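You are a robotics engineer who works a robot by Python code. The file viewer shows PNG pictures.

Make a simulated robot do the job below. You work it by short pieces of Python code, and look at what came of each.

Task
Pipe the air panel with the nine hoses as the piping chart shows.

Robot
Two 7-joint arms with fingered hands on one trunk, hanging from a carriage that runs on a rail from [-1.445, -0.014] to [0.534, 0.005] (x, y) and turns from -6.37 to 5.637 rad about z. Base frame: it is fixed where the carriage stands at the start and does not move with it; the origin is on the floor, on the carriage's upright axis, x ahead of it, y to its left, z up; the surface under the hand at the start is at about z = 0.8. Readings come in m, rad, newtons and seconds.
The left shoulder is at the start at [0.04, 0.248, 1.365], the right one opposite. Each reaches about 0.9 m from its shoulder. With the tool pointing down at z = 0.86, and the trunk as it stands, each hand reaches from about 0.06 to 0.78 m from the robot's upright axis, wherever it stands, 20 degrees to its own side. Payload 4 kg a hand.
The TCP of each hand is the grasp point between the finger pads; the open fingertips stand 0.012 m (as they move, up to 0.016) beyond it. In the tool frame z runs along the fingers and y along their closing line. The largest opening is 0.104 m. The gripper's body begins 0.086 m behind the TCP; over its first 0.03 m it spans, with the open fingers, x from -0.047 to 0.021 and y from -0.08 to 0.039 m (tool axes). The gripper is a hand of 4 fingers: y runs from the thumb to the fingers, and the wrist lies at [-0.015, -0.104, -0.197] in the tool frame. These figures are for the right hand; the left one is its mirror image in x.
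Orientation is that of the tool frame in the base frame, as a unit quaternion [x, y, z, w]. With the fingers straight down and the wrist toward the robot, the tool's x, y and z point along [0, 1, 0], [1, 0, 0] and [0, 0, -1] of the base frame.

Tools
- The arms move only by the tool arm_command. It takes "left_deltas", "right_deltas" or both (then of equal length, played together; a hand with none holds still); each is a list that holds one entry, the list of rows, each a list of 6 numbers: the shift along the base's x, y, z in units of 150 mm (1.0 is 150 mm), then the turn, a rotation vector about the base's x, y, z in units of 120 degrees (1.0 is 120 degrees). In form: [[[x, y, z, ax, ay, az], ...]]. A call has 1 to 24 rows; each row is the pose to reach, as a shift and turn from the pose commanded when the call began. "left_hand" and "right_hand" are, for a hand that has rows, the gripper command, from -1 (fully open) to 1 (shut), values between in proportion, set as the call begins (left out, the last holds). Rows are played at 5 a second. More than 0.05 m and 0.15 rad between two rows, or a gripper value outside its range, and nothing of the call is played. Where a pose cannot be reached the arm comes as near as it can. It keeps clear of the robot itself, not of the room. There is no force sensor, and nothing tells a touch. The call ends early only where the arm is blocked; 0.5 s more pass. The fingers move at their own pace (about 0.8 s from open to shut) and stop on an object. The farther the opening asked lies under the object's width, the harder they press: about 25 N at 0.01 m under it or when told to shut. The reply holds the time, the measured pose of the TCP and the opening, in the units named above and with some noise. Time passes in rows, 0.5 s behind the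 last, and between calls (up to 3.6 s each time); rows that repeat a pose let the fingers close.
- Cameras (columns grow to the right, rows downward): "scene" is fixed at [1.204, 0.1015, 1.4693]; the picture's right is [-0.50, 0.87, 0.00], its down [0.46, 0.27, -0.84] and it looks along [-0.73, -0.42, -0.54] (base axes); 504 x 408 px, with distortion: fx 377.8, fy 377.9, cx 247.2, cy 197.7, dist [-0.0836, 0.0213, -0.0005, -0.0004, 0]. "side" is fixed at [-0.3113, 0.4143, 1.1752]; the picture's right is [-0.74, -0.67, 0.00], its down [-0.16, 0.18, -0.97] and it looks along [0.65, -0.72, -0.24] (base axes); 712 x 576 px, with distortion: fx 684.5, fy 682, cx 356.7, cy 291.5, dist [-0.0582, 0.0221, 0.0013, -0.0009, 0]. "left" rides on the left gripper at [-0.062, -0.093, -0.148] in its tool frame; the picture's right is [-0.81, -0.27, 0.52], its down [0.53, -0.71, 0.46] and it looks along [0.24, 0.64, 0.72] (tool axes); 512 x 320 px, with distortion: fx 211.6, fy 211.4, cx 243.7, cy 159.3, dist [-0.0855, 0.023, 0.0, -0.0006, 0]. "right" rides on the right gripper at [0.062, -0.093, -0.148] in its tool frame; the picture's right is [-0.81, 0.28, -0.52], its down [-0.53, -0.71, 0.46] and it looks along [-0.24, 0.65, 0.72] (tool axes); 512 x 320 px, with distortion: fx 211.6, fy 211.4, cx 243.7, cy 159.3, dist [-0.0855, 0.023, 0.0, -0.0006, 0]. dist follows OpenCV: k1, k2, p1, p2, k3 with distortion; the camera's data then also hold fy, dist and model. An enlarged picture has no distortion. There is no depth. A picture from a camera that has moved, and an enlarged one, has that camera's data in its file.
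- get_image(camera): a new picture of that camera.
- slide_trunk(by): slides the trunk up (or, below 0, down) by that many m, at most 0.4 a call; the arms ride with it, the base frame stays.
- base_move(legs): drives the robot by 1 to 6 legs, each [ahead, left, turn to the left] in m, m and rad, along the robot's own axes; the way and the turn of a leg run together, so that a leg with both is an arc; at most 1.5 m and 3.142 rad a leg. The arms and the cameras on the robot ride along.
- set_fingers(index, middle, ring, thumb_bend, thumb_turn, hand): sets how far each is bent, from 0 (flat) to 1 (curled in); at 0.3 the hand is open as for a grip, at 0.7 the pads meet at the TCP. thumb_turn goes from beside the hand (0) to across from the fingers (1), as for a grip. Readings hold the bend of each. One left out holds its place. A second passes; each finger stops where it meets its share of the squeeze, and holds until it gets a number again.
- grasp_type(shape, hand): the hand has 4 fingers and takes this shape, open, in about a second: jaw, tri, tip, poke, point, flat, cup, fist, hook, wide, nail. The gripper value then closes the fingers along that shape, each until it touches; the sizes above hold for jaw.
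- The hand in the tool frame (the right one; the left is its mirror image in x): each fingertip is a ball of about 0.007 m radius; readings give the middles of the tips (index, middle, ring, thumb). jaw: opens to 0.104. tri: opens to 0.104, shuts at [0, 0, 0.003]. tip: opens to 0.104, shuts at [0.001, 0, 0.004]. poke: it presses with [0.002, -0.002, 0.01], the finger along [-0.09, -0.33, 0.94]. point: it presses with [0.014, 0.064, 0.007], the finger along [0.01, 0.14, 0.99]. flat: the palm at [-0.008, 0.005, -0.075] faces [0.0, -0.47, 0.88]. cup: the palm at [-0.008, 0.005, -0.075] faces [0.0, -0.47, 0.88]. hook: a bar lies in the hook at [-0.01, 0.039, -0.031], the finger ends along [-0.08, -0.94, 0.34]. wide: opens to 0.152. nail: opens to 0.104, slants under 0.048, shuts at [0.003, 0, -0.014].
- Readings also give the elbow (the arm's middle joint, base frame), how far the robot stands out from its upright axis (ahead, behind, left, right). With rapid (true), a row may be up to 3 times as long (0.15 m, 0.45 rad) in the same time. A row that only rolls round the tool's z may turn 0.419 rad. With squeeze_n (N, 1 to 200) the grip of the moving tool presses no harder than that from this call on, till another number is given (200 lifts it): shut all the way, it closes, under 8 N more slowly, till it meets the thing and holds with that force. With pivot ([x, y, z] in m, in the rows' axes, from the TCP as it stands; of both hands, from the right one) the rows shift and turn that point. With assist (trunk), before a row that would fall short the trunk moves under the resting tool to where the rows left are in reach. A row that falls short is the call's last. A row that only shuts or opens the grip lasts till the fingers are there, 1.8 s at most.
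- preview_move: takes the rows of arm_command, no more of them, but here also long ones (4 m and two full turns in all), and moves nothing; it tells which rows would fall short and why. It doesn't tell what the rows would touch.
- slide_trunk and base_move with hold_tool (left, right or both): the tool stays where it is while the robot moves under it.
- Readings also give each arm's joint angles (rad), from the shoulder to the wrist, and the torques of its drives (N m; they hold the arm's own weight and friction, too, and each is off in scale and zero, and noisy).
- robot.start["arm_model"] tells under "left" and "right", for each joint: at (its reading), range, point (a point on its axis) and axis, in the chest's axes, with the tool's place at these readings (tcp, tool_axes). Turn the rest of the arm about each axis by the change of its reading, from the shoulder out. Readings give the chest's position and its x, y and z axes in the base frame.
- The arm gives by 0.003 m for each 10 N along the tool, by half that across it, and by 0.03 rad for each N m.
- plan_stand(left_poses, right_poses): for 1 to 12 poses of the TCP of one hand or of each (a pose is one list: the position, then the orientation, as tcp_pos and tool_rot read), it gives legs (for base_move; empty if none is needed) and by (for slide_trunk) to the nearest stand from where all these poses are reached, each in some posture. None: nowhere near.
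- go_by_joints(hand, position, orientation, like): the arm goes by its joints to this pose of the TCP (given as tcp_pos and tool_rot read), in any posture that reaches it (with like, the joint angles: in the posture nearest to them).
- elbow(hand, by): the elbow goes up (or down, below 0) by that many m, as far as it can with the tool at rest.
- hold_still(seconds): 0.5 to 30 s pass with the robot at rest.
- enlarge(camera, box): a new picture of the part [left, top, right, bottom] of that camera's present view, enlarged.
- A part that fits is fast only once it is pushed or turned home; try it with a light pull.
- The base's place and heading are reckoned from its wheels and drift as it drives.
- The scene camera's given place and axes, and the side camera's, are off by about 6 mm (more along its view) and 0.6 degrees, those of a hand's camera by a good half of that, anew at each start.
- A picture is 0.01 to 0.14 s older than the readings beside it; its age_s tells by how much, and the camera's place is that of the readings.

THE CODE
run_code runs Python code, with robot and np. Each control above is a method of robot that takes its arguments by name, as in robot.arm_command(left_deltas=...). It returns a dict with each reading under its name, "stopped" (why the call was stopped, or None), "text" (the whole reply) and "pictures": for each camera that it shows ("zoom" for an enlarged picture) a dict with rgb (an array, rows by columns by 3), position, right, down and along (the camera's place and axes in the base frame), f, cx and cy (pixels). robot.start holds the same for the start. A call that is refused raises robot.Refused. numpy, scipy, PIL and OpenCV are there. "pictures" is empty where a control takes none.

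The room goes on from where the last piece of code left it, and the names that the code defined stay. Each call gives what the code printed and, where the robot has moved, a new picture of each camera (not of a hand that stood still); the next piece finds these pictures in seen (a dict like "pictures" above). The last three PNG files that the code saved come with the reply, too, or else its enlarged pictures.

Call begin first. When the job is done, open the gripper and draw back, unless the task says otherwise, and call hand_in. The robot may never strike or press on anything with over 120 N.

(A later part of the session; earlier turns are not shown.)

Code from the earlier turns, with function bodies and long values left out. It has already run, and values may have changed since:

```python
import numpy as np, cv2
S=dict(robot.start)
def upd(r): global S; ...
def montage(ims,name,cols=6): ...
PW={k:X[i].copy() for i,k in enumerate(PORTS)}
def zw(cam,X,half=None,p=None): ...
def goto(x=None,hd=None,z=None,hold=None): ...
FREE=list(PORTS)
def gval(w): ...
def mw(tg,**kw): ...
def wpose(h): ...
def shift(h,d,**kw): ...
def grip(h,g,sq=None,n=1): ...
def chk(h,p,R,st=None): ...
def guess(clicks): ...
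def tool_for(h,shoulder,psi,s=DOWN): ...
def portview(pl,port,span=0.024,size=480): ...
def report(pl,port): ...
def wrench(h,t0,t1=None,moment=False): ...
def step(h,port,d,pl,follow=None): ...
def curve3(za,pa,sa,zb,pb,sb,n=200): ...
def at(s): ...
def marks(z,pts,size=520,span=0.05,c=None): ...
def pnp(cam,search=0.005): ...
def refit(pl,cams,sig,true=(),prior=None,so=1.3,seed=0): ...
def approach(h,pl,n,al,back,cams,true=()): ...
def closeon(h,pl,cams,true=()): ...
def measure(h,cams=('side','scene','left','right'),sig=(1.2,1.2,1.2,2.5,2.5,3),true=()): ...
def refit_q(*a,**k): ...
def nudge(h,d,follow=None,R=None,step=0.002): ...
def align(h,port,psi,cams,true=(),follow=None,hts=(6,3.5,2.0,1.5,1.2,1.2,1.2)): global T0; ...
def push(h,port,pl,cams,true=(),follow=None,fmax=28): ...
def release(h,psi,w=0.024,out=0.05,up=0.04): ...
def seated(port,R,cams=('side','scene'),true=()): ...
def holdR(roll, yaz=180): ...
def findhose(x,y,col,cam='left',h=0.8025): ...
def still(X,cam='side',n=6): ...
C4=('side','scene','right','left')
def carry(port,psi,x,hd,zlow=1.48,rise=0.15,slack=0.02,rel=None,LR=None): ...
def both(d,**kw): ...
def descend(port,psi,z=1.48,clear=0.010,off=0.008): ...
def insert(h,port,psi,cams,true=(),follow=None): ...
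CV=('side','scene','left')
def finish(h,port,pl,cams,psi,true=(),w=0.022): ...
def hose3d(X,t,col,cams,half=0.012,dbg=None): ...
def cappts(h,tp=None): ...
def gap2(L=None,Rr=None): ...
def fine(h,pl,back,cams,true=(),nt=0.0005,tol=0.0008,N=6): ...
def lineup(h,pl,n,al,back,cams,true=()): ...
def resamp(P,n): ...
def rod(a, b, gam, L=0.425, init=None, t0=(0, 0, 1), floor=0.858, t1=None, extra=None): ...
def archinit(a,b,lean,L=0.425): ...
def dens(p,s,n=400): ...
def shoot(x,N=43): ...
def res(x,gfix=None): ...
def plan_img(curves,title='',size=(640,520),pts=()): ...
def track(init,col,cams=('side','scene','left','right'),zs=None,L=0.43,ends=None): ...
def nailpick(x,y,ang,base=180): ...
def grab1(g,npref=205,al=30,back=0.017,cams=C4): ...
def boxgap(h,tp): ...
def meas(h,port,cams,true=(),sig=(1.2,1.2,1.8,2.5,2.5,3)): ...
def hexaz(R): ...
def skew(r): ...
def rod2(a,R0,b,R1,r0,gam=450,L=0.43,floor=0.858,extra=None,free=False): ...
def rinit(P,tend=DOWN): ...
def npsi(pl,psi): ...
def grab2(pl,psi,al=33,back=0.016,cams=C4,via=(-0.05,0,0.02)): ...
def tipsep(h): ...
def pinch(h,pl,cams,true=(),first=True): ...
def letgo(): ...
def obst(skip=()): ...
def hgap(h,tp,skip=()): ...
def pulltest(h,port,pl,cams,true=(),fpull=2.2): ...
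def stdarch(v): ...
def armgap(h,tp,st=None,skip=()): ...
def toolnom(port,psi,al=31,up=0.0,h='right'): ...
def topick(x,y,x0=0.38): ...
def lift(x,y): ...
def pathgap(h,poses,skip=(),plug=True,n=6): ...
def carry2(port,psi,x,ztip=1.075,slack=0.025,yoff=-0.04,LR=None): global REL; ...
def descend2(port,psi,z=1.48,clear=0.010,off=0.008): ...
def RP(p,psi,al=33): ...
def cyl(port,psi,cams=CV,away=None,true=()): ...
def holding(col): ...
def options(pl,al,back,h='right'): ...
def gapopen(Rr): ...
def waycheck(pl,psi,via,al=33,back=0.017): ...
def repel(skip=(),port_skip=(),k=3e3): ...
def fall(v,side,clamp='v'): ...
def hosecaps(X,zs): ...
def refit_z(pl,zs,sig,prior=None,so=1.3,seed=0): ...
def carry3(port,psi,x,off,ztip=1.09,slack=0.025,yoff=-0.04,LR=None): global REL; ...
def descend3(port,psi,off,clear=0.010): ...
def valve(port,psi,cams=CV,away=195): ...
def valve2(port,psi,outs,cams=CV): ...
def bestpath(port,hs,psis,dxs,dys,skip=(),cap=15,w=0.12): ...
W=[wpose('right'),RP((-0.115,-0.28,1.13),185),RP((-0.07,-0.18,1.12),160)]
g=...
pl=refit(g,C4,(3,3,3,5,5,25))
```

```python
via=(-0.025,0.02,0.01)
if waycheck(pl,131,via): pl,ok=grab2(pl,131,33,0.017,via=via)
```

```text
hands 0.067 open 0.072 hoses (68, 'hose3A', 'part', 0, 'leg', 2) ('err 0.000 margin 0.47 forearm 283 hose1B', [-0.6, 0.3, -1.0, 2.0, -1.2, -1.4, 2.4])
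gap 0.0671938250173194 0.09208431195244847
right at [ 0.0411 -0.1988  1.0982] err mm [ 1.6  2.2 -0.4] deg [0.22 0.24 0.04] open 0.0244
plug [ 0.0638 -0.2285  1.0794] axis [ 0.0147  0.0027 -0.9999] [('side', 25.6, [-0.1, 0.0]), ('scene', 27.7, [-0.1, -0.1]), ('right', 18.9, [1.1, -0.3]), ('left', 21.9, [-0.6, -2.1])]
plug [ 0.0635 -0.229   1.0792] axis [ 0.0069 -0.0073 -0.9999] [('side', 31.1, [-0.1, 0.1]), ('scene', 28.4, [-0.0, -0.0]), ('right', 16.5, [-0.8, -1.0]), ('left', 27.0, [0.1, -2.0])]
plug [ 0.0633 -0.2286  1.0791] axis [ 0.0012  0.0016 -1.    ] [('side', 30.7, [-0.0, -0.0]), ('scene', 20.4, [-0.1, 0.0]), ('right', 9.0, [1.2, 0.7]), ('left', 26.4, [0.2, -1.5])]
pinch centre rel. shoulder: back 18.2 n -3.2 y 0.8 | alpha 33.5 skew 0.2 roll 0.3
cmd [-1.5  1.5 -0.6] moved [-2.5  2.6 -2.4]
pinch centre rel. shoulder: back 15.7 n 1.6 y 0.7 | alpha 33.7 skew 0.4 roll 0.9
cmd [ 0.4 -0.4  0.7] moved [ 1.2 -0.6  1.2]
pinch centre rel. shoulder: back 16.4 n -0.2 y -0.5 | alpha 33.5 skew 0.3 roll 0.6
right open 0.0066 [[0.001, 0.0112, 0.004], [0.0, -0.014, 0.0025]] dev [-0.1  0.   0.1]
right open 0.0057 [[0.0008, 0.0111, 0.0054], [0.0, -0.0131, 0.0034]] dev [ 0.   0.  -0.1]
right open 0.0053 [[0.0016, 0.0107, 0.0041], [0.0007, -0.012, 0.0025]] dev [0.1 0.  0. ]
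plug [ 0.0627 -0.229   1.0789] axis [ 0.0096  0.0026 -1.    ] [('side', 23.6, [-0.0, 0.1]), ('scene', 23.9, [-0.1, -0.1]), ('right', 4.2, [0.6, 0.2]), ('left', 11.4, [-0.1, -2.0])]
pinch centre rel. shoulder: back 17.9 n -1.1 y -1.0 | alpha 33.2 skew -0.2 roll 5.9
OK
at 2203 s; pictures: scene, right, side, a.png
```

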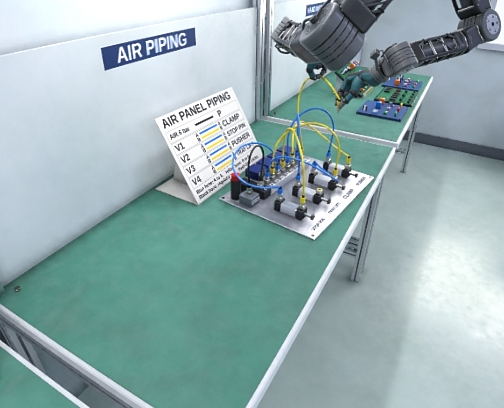

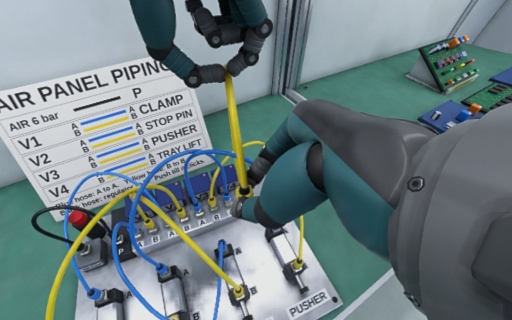

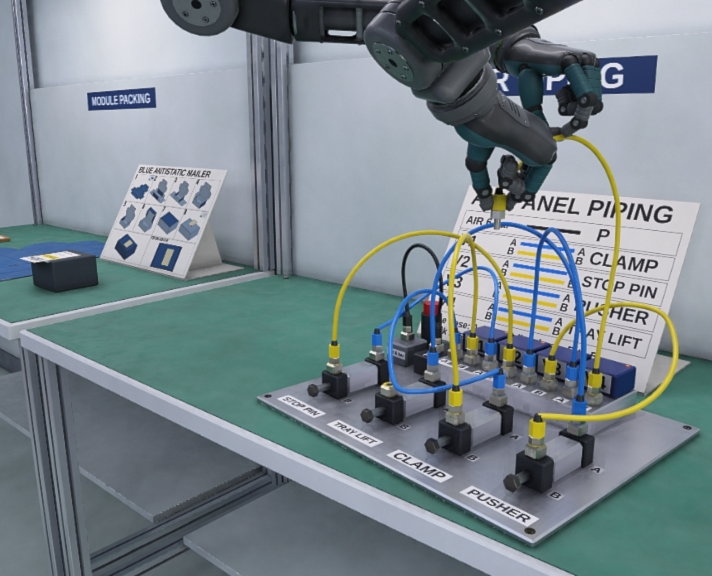

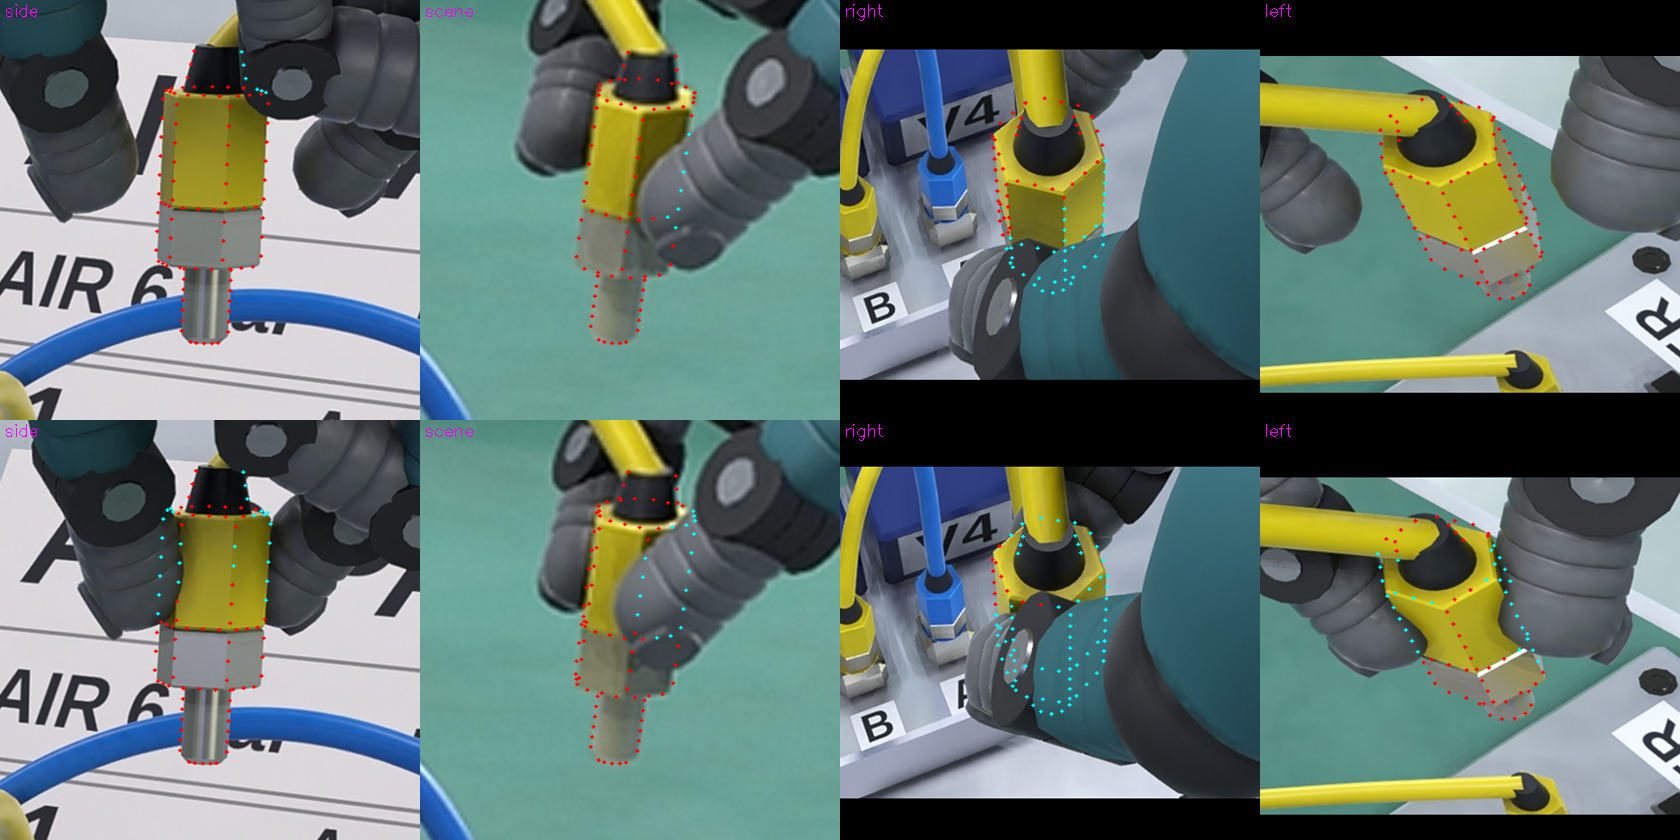

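```python
pL,RL=wpose('left');pR,RR=wpose('right')
dL=np.array([0.045,-0.005,-0.012]);dR=np.array([0.055,-0.005,-0.008]);print(pathgap('right',[(pR,RR),(pR+dR,RR)]))
mw({'left':(pL+dL,RL),'right':(pR+dR,RR)},step=0.008,quiet=True)
ims=letgo();montage(ims,'a.png',4);print(gap2())
```

```text
(23, 'hose1B', 'part', 18, 'leg', 0)
left open 0.05 [[-0.0012, 0.0311, -0.0129], [-0.0012, -0.0333, -0.0134]] dev [0.2 0.  0.1]
0.07131183029013281
at 2210 s; pictures: scene, right, left, side, a.png
```

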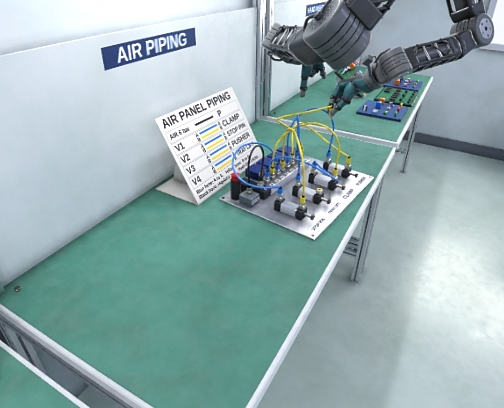

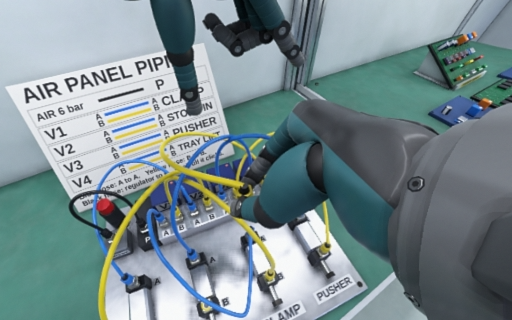

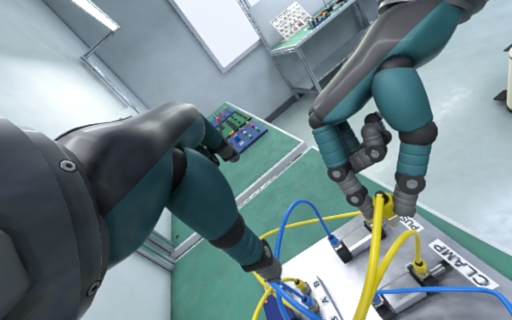

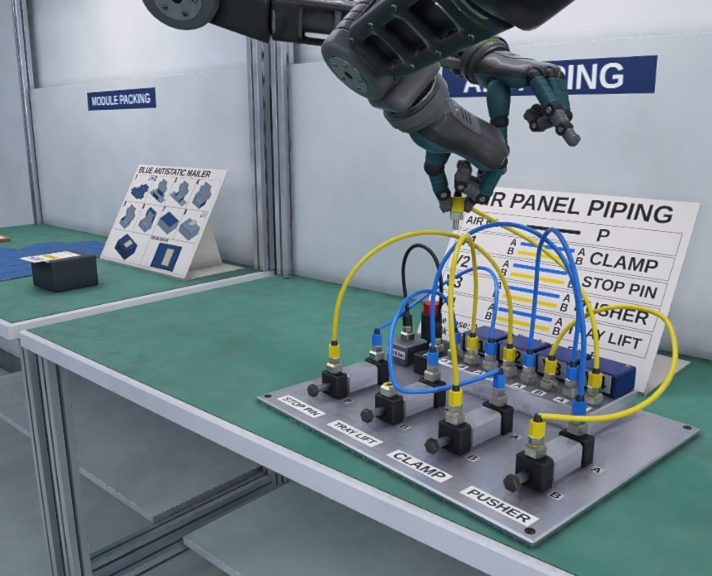

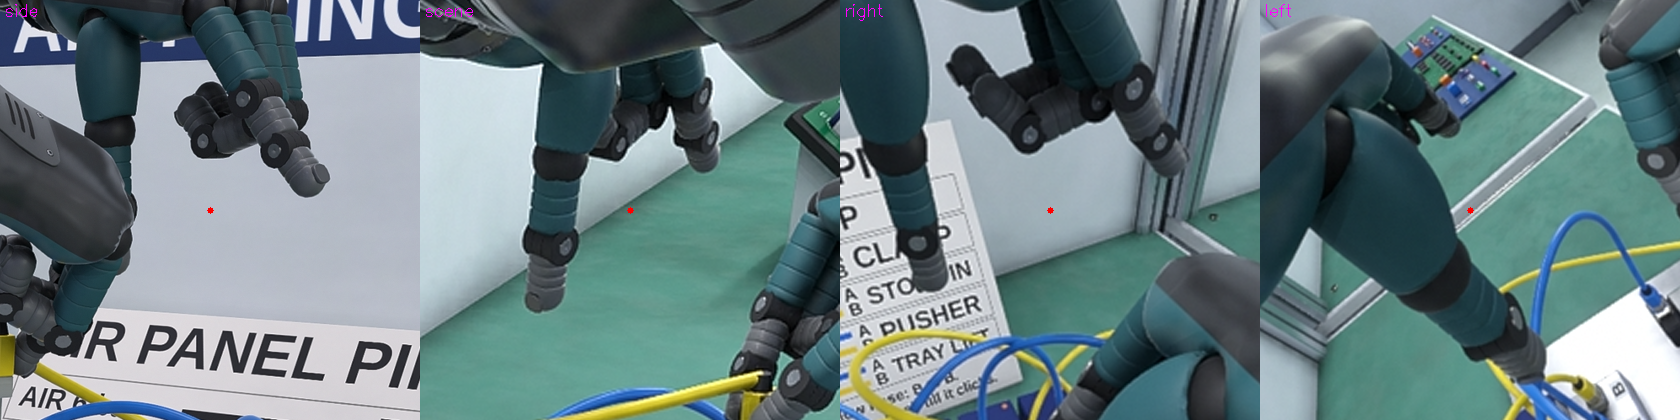

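```python
shift('left',[0.01,-0.03,0.07],step=0.012,quiet=True);grip('left',gval(0.03),200,n=3)
mw({'left':(np.array([0.22,-0.38,1.24]),holdR(20,170))},step=0.025,quiet=True)
mw({'left':(np.array([0.33,-0.33,1.19]),holdR(20,178))},step=0.025,quiet=True)
goto(0.18,z=1.58,hold='both')
c=np.array([0.10,-0.31,0.99])
def look3(): return [cv2.resize(zw(k,c,half=h)['rgb'],(620,480)) for k,h in(('side',130),('scene',55),('left',130))]
a=look3();tq=S['right_joint torques']
for p in([0.15,-0.21,1.10],[0.195,-0.195,1.095]):
    w=tool_for('right',p,125);print(armgap('right',w),round(gap2(None,w),3))
    mw({'right':w},step=0.006,rstep=0.04,quiet=True,hold=2)
upd(robot.hold_still(seconds=1));print(tipsep('right'))
montage(a+look3(),'a.png',3)
```

```text
left open 0.0268 [[-0.0003, 0.0207, 0.0046], [0.0002, -0.0229, 0.0029]] dev [-0.8  1.7  2.4]
stand [  0.1781 -84.9628   1.58  ] [0.1803, 0.0012, -1.486]
('err 0.000 margin 0.38 forearm 262 hose1B', [-0.6, 0.3, -1.0, 2.1, -1.2, -1.4, 2.3]) 0.197
('err 0.000 margin 0.50 forearm 277 hose1B', [-0.6, 0.2, -1.1, 2.0, -1.3, -1.4, 2.3]) 0.175
0.021268756428150657
at 2230 s; pictures: scene, right, left, side, a.png
```

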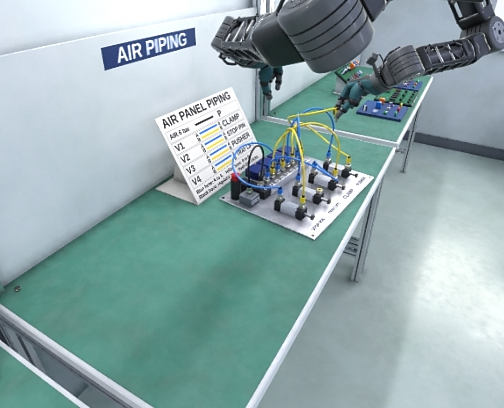

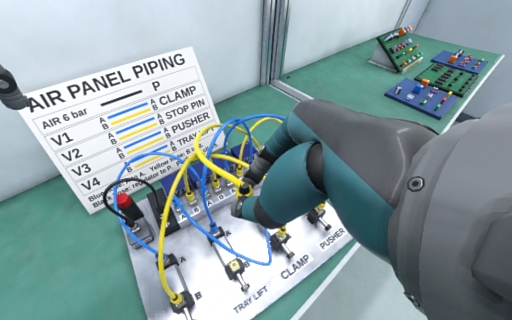

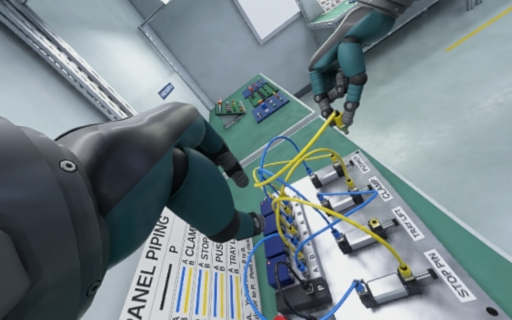

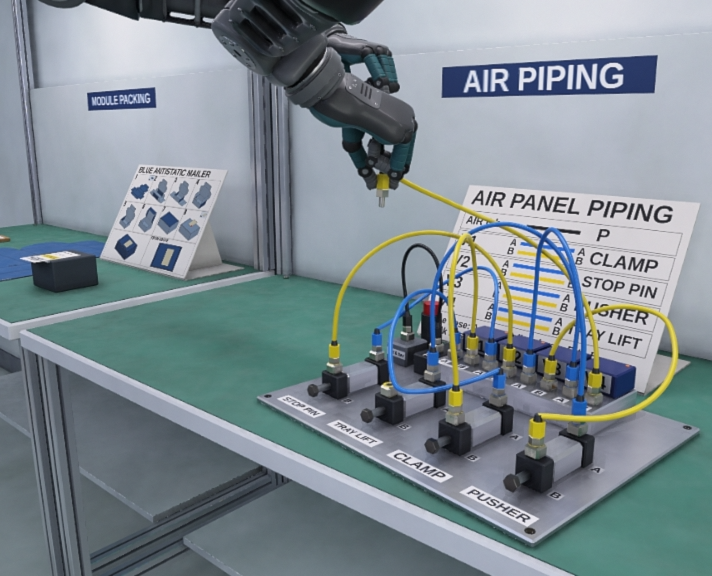

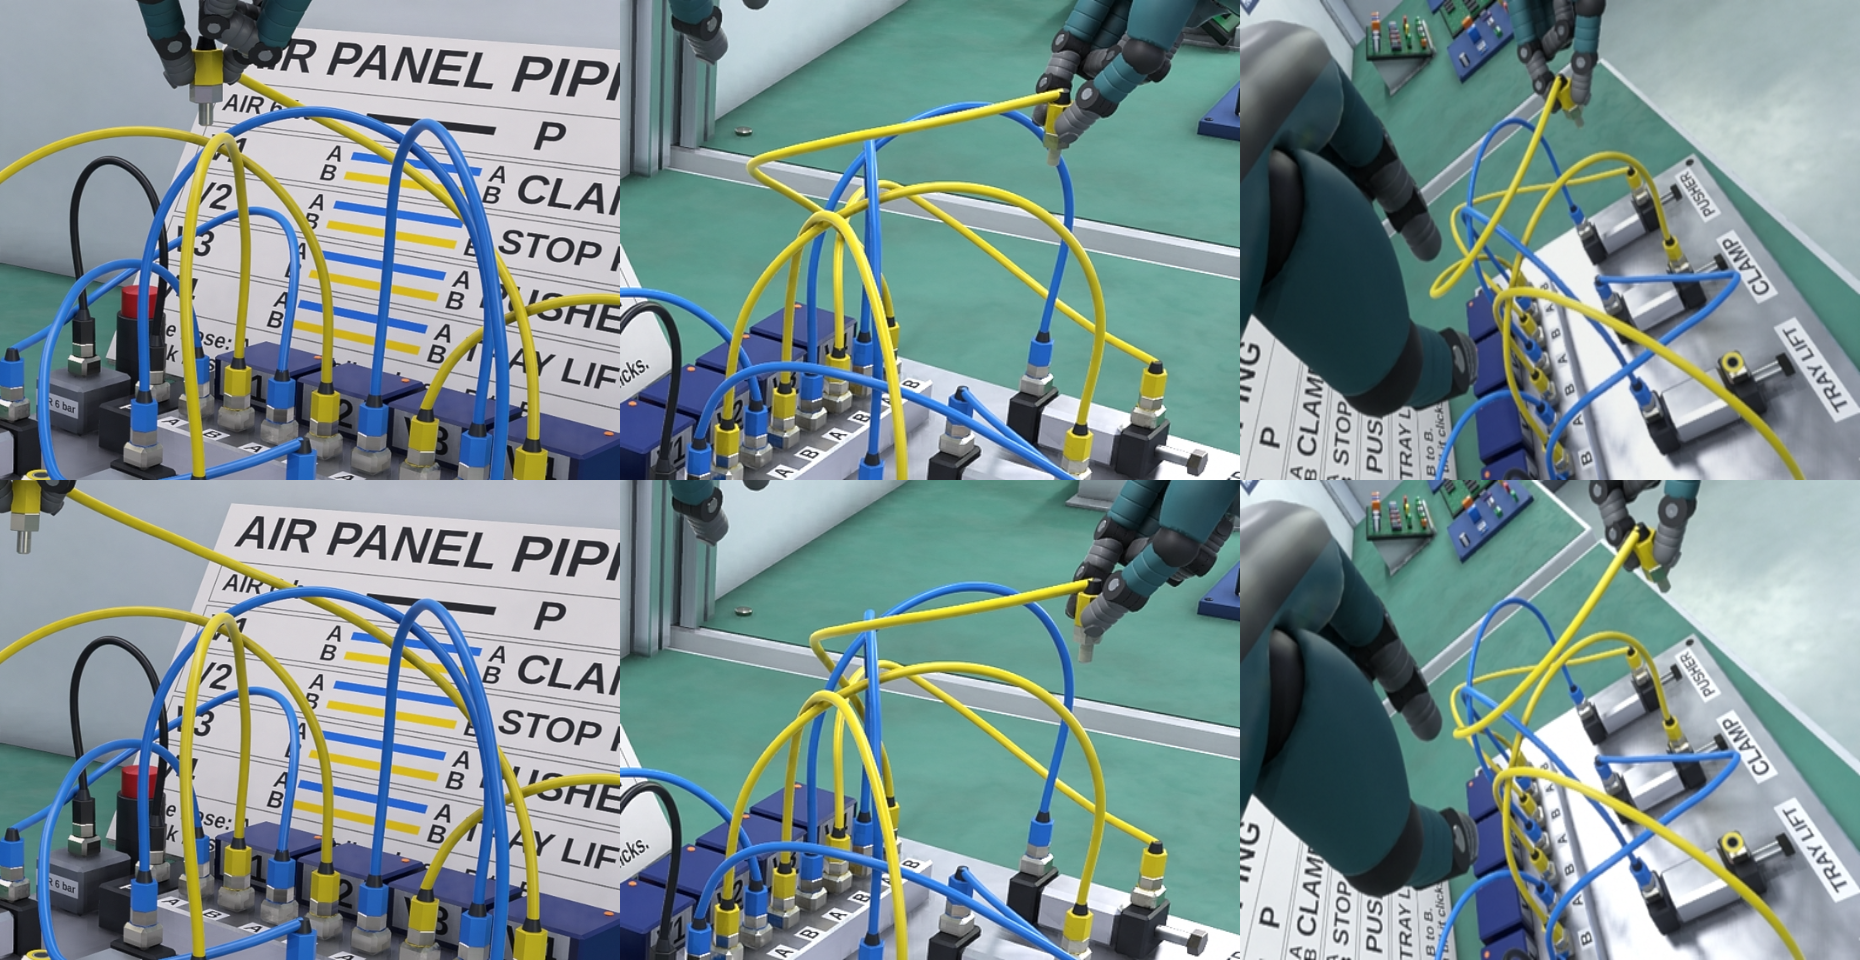

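```python
for psi in(95,105):
    for xs in(0.18,0.24,0.30):
        print(psi,xs,armgap('right',tool_for('right',PW['TB']+[0,0,0.0],psi),(xs,-85,1.50)),armgap('right',tool_for('right',PW['TB']+[0.028,0.022,0.1],psi),(xs,-85,1.50))[0])
for psi in(95,105):
    for d in([0.02,0.02,0.14],[0.025,0.022,0.08],[0.03,0.024,0.05],[0.03,0.024,0.032],[0.015,0.012,0.028],[0,0,0.022]):
        w=tool_for('right',PW['TB']+d,psi);print(psi,d,hgap('right',w),round(gap2(None,w),3))
```

```text
95 0.18 ('err 0.000 margin 0.06 forearm 120 hose2B', [-0.4, -0.2, -0.8, 1.2, -1.3, -1.5, 2.9]) err 0.000 margin 0.17 forearm 189 hose2B
95 0.24 ('err 0.000 margin 0.13 forearm 120 hose2B', [-0.5, -0.1, -0.7, 1.4, -1.3, -1.4, 2.9]) err 0.000 margin 0.30 forearm 189 hose2B
95 0.3 ('err 0.000 margin 0.17 forearm 120 hose2B', [-0.6, -0.0, -0.6, 1.6, -1.3, -1.3, 2.8]) err 0.000 margin 0.32 forearm 189 hose2B
105 0.18 ('err 0.000 margin 0.17 forearm 135 hose2B', [-0.4, -0.1, -0.9, 1.3, -1.3, -1.4, 2.8]) err 0.000 margin 0.27 forearm 198 hose2B
105 0.24 ('err 0.000 margin 0.21 forearm 135 hose2B', [-0.5, -0.0, -0.8, 1.5, -1.3, -1.3, 2.8]) err 0.000 margin 0.39 forearm 198 hose2B
105 0.3 ('err 0.000 margin 0.24 forearm 135 hose2B', [-0.6, 0.1, -0.7, 1.6, -1.3, -1.2, 2.8]) err 0.000 margin 0.39 forearm 198 hose2B
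95 [0.02, 0.02, 0.14] {'hose2B': (70, 3), 'hose1A': (77, 0), 'hose1B': (77, 8)} 0.149
95 [0.025, 0.022, 0.08] {'hose1A': (30, 0), 'hose2B': (68, 4), 'hose1B': (82, 8)} 0.165
95 [0.03, 0.024, 0.05] {'hose1A': (22, 0), 'hose2B': (66, 4), 'plugSB': (72, 3)} 0.177
95 [0.03, 0.024, 0.032] {'hose1A': (18, 1), 'plugSB': (65, 3), 'hose2B': (66, 4)} 0.185
95 [0.015, 0.012, 0.028] {'hose1A': (-2, 1), 'hose2B': (65, 5), 'plugSB': (73, 3)} 0.179
95 [0, 0, 0.022] {'hose1A': (0, 1), 'hose1B': (56, 12), 'plugTA': (63, 0)} 0.175
105 [0.02, 0.02, 0.14] {'hose1B': (70, 8), 'hose2B': (72, 3), 'hose1A': (76, 0)} 0.164
105 [0.025, 0.022, 0.08] {'hose1A': (29, 0), 'hose2B': (69, 3), 'hose1B': (76, 8)} 0.181
105 [0.03, 0.024, 0.05] {'hose1A': (21, 0), 'hose2B': (68, 3), 'plugSB': (73, 3)} 0.193
105 [0.03, 0.024, 0.032] {'hose1A': (15, 1), 'plugSB': (66, 3), 'hose2B': (69, 3)} 0.201
105 [0.015, 0.012, 0.028] {'hose1A': (-4, 1), 'hose1B': (65, 12), 'hose2B': (72, 5)} 0.195
105 [0, 0, 0.022] {'hose1A': (3, 1), 'hose1B': (48, 14), 'plugCB': (61, 8)} 0.19
at 2230 s; pictures: none, as the robot has not moved
```

```python
goto(0.25,hold='both')
mw({'right':tool_for('right',PW['TB']+[0.012,0.015,0.16],110)},step=0.008,rstep=0.05,quiet=True)
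goto(z=1.50,hold='both');a=look3()
mw({'right':tool_for('right',PW['TB']+[0.022,0.02,0.085],108)},step=0.006,rstep=0.05,quiet=True,hold=2)
print(tipsep('right'));montage(a+look3(),'a.png',3)
```

```text
stand [  0.2501 -85.0437   1.5785] [0.2552, 0.0038, -1.484]
stand [  0.2507 -85.0437   1.5042] [0.2554, 0.0038, -1.484]
0.022530201952046504
at 2240 s; pictures: scene, right, side, a.png
```

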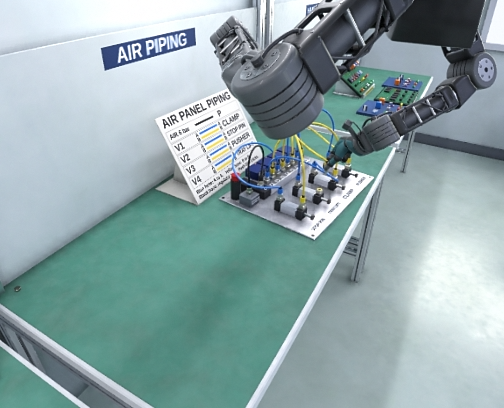

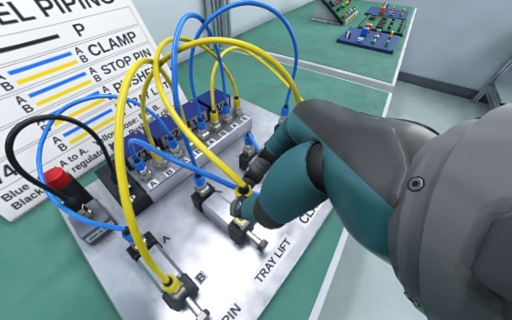

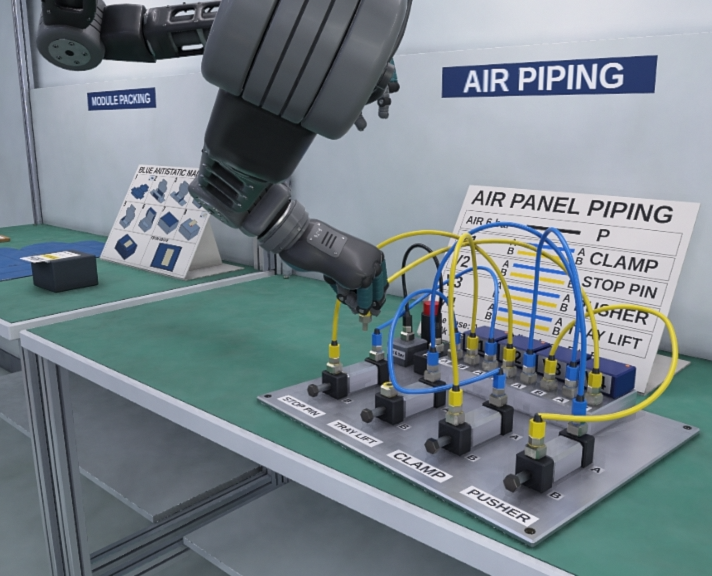

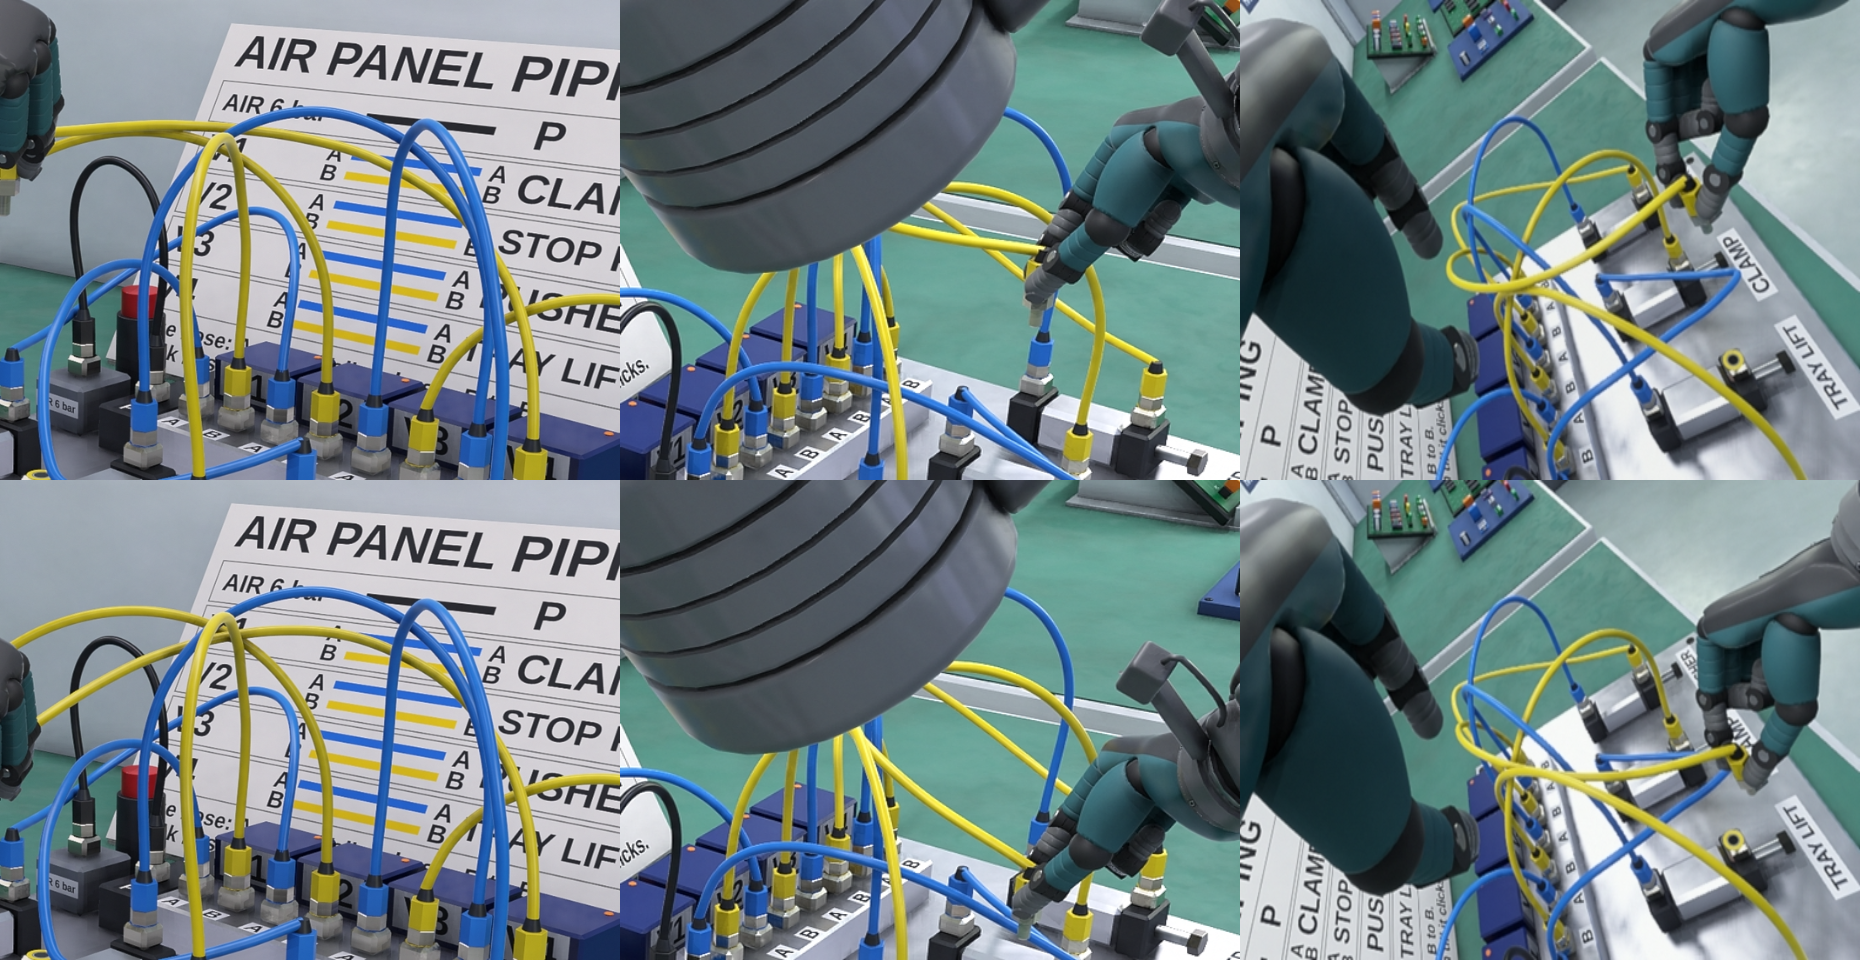

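```python
PSI=108
for d in([0.024,0.021,0.055],[0.024,0.02,0.034]):
    mw({'right':tool_for('right',PW['TB']+d,PSI)},step=0.005,rstep=0.05,quiet=True,hold=1)
a=look3()
for d in([0.010,0.008,0.028],[0,0,0.023]):
    mw({'right':tool_for('right',PW['TB']+d,PSI)},step=0.004,rstep=0.05,quiet=d[0]>0,hold=1)
print(tipsep('right'));montage(a+look3(),'b.png',3)
pl=measure('right',sig=(2,2,2,3,3,4));report(pl,'TB');montage(portview(pl,'TB',size=420),'a.png',4)
```

```text
right at [ 0.2013 -0.2152  0.8982] err mm [0.8 0.4 0.3] deg [-0.11 -0.16 -0.08] open 0.0038
0.021992271369733505
plug [ 0.2019 -0.2175  0.8787] axis [ 0.0478  0.0387 -0.9981] [('side', 6.7, [-0.1, 0.1]), ('scene', 13.4, [-0.0, -0.1]), ('left', 10.4, [1.0, -3.3]), ('right', 5.1, [0.3, -0.6])]
== tip-port mm x 2.30 y 0.63 z 11.29 | tilt x 2.7 y 2.2 deg | shoulder gap 23.27
at 2245 s; pictures: scene, right, side, b.png, a.png
```

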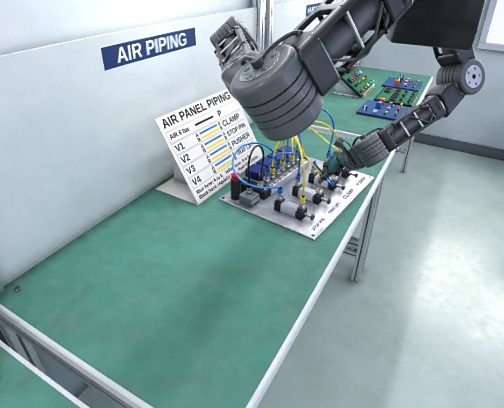

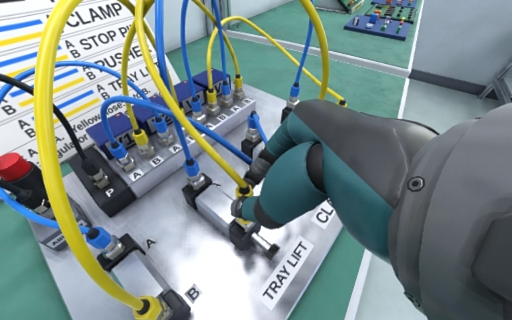

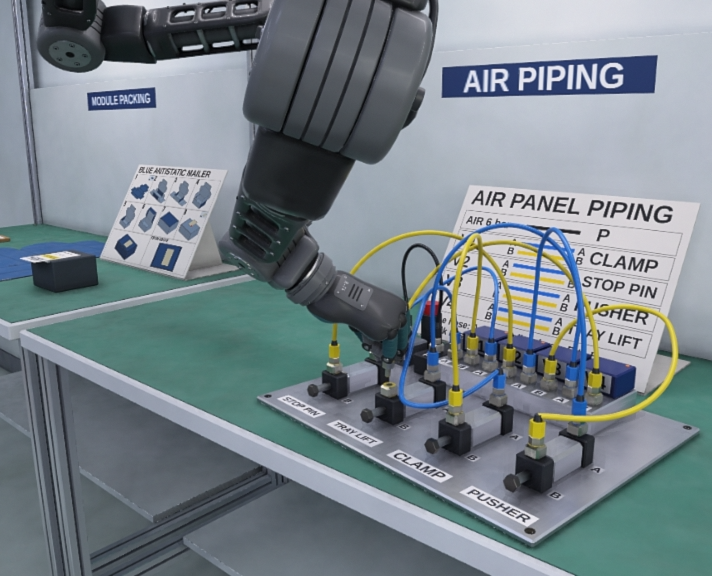

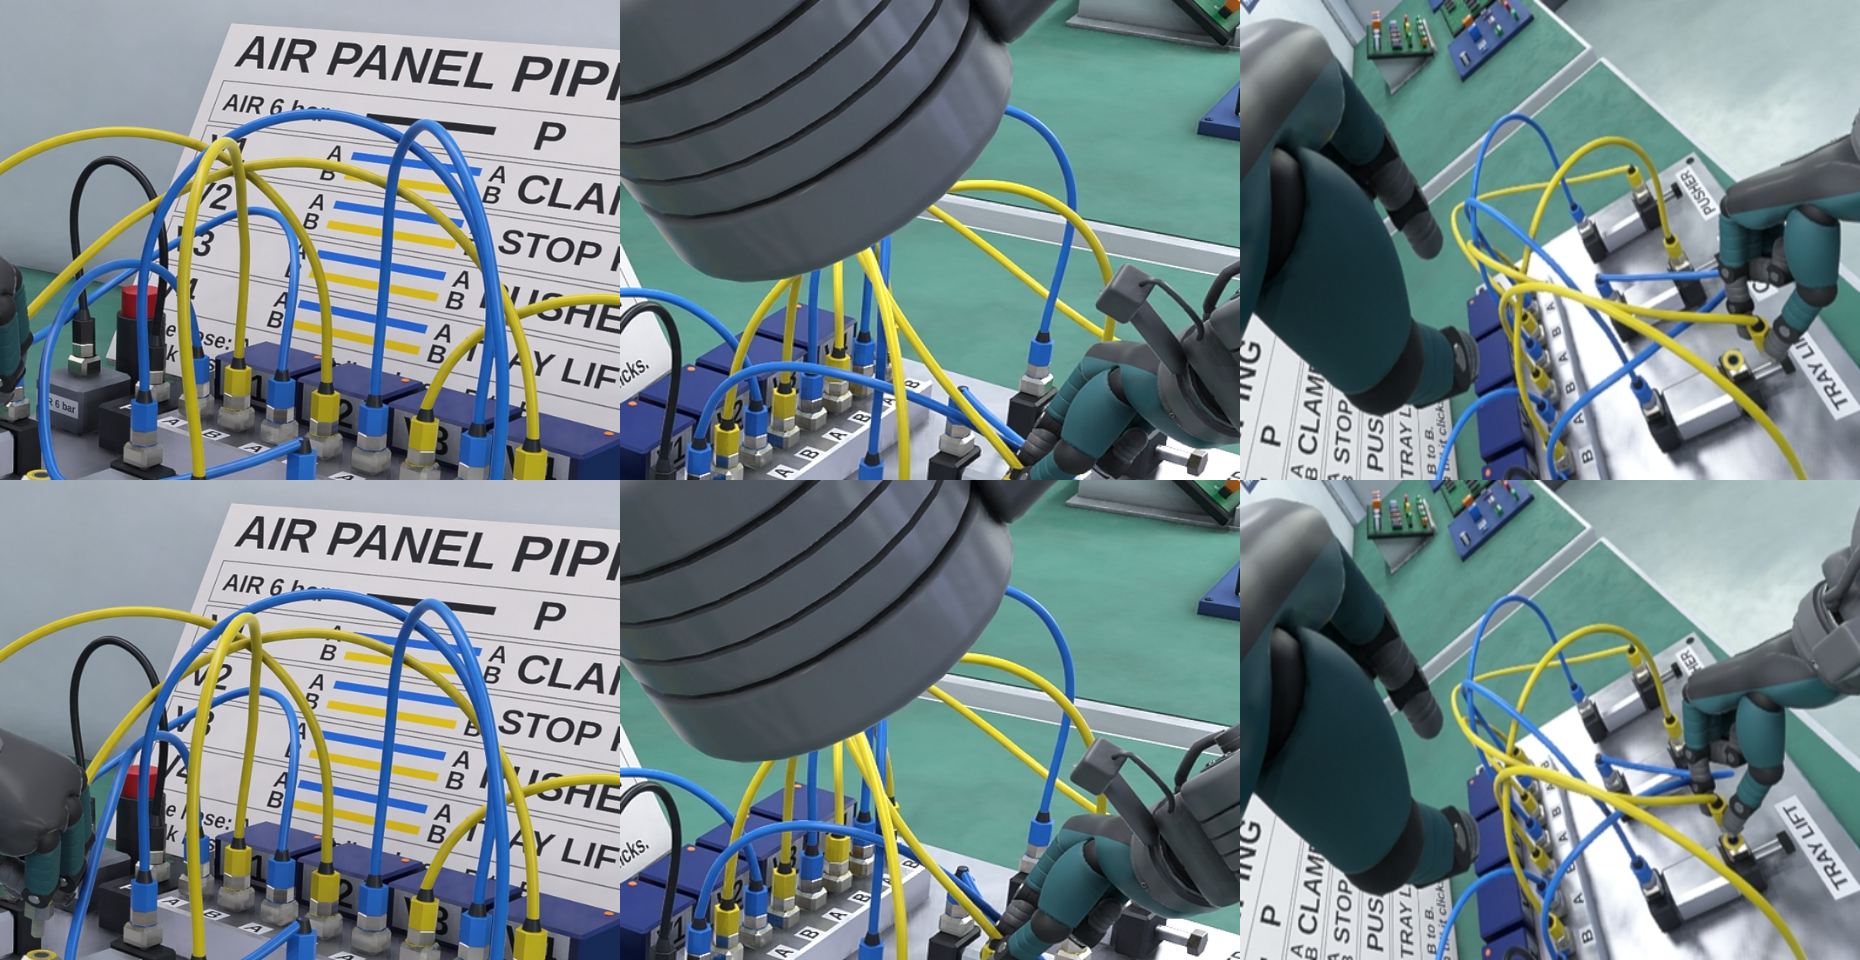

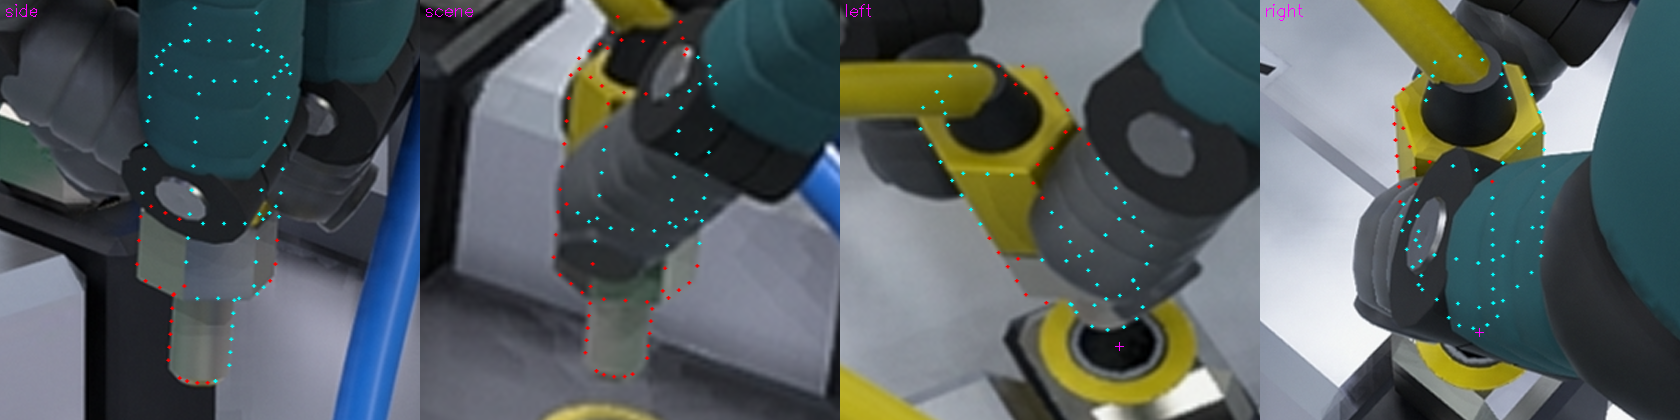

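```python
PSI=120
mw({'right':tool_for('right',PW['TB']+[0,0,0.022],PSI)},step=0.004,rstep=0.04,quiet=True,hold=1)
pl=measure('right',sig=(2,2,2,3,3,4));report(pl,'TB')
pl=align('right','TB',PSI,CV,(),None);montage(portview(pl,'TB',size=480),'a.png',3)
```

```text
plug [ 0.1998 -0.218   0.8777] axis [ 0.01   -0.0064 -0.9999] [('side', 8.9, [-0.1, 0.1]), ('scene', 16.5, [-0.0, -0.1]), ('left', 13.9, [0.8, -3.3]), ('right', 4.3, [0.4, -0.0])]
== tip-port mm x -0.26 y -0.45 z 10.35 | tilt x 0.6 y -0.4 deg | shoulder gap 22.35
   tip -0.88  0.14   5.23 tilt -0.0  0.1  [('side', 9.8, [-0.1, 0.1]), ('scene', 15.7, [-0.1, -0.1]), ('left', 14.4, [0.8, -3.5])]
   tip  0.74 -0.58   3.19 tilt -0.6 -0.5  [('side', 9.6, [0.0, 0.0]), ('scene', 14.4, [-0.0, -0.0]), ('left', 15.7, [0.8, -3.7])]
   tip  0.02  0.79   2.49 tilt  0.9 -0.5  [('side', 8.2, [-0.1, 0.1]), ('scene', 12.5, [-0.1, -0.1]), ('left', 12.9, [1.1, -2.6])]
   tip -0.56  0.22   2.16 tilt  0.1 -0.6  [('side', 8.9, [0.0, 0.0]), ('scene', 14.5, [-0.1, -0.0]), ('left', 15.7, [0.9, -3.4])]
   tip -0.32 -0.17   0.78 tilt -0.5  0.5  [('side', 9.2, [-0.1, 0.0]), ('scene', 13.7, [-0.0, -0.0]), ('left', 16.4, [1.1, -3.5])]
at 2250 s; pictures: scene, right, side, a.png
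```

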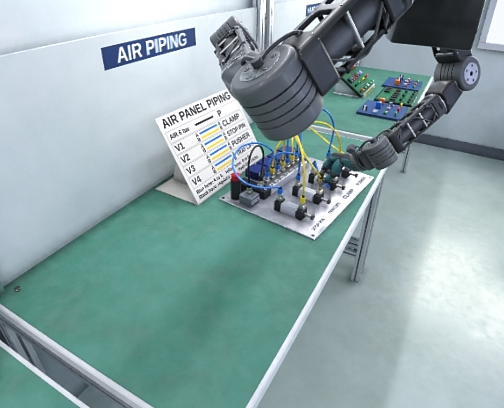

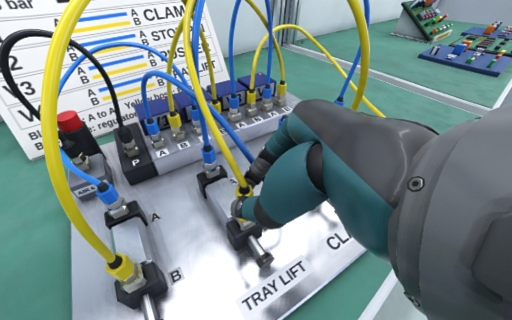

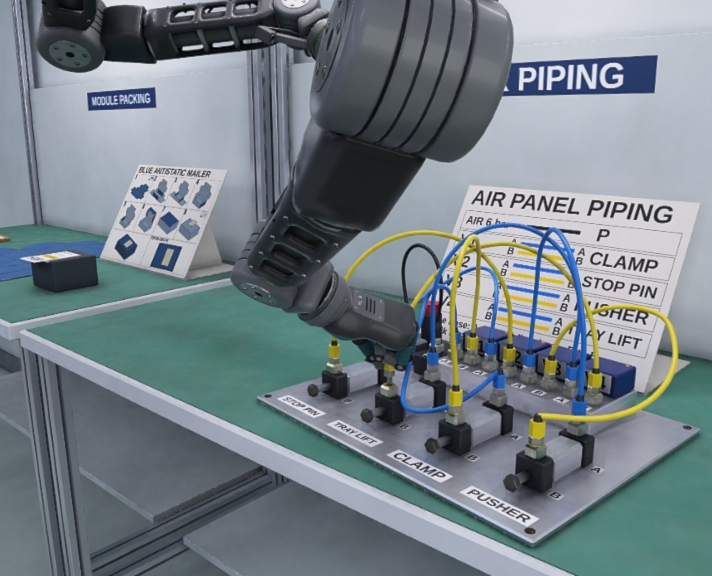

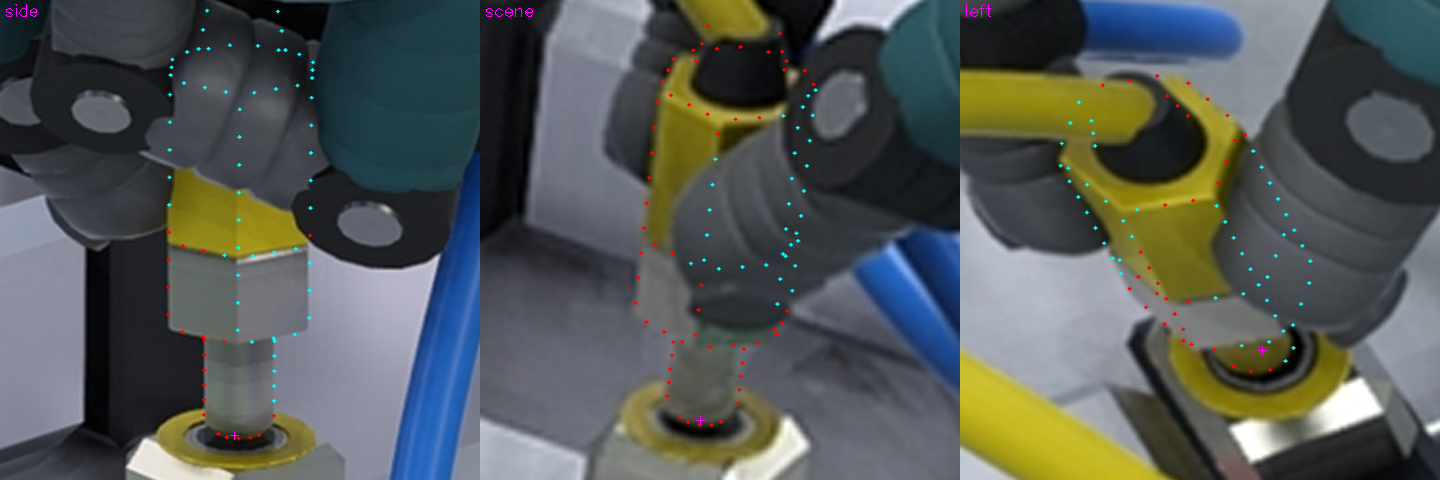

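```python
FREE.remove('TB')
pl,st=push('right','TB',pl,CV,(),None);print(st);ims=portview(pl,'TB',size=420)
if st=='home':
    pl,held=pulltest('right','TB',pl,CV,());print(held);ims+=portview(pl,'TB',size=420)
montage(ims,'a.png',3)
```

```text
cmd [ 0.3  0.1 -2.8] moved [ 0.1  1.8 -3.6] F [0.1 0.3 0.5]   tip  0.08  0.22  -1.18 tilt -0.2 -0.1  [('side', 6.9, [0.0, 0.0]), ('scene', 13.5, [-0.0, -0.0]), ('left', 14.9, [0.9, -3.3])]
cmd [-0.1 -0.2 -2.5] moved [ 0.1 -1.1 -1.4] F [0.2 0.4 4. ]   tip  0.92 -0.47  -3.28 tilt  0.8 -0.3  [('side', 7.1, [0.0, 0.0]), ('scene', 11.8, [0.0, -0.0]), ('left', 7.4, [-0.1, 1.0])]
cmd [-0.5  0.3 -3. ] moved [ 0.1  0.  -1.5] F [0.3 0.  4.4]   tip  0.90  0.15  -5.89 tilt  1.7  0.6  [('side', 6.7, [-0.0, -0.0]), ('scene', 11.1, [-0.0, 0.0]), ('left', 7.8, [0.5, -0.5])]
cmd [-0.1  0.1 -3. ] moved [-0.3  0.5 -3.5] F [ 0.1 -0.5  8.2]   tip  0.38  0.23  -6.68 tilt  0.4  0.9  [('side', 7.1, [-0.1, 0.0]), ('scene', 10.2, [-0.1, -0.0]), ('left', 8.2, [0.4, -1.5])]
cmd [-0.2  0.1 -3. ] moved [ 0.4 -0.8 -0.5] F [-0.4 -0.1 12.9]   tip -0.45  0.36  -7.85 tilt -2.7  2.4  [('side', 8.0, [-0.0, 0.1]), ('scene', 13.8, [-0.0, -0.0]), ('left', 15.6, [0.8, -3.8])]
cmd [-0.7  0.6 -3. ] moved [-0.5  1.4 -3.5] F [ 0.5 -1.1  8.6]   tip -0.39  0.49 -11.67 tilt -0.7  2.2  [('side', 9.6, [0.0, 0.0]), ('scene', 14.2, [0.0, -0.1]), ('left', 9.3, [0.1, 1.4])]
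home
seat F [-0.1  0.3 12. ]   tip -0.39  0.68 -12.39 tilt -1.0  3.0  [('side', 9.9, [0.0, -0.0]), ('scene', 13.9, [0.0, -0.0]), ('left', 9.6, [-0.7, 0.3])]
up 6.0 F [0.4 0.1 1.5]; up 1.9 F [ 0.4 -0.2 -3.9]; 
   tip -0.23  0.56 -12.04 tilt  0.6  0.9  [('side', 9.4, [-0.0, 0.0]), ('scene', 12.8, [0.1, -0.0]), ('left', 9.7, [-0.6, 1.4])]
   tip -0.13 -0.18 -11.97 tilt -0.1 -1.0  [('side', 9.2, [0.0, 0.0]), ('scene', 14.0, [0.0, -0.0]), ('left', 9.6, [-0.1, 1.1])]
reseat F [ 0.5 -1.1  3.8] HELD
True
at 2259 s; pictures: scene, right, side, a.png
```

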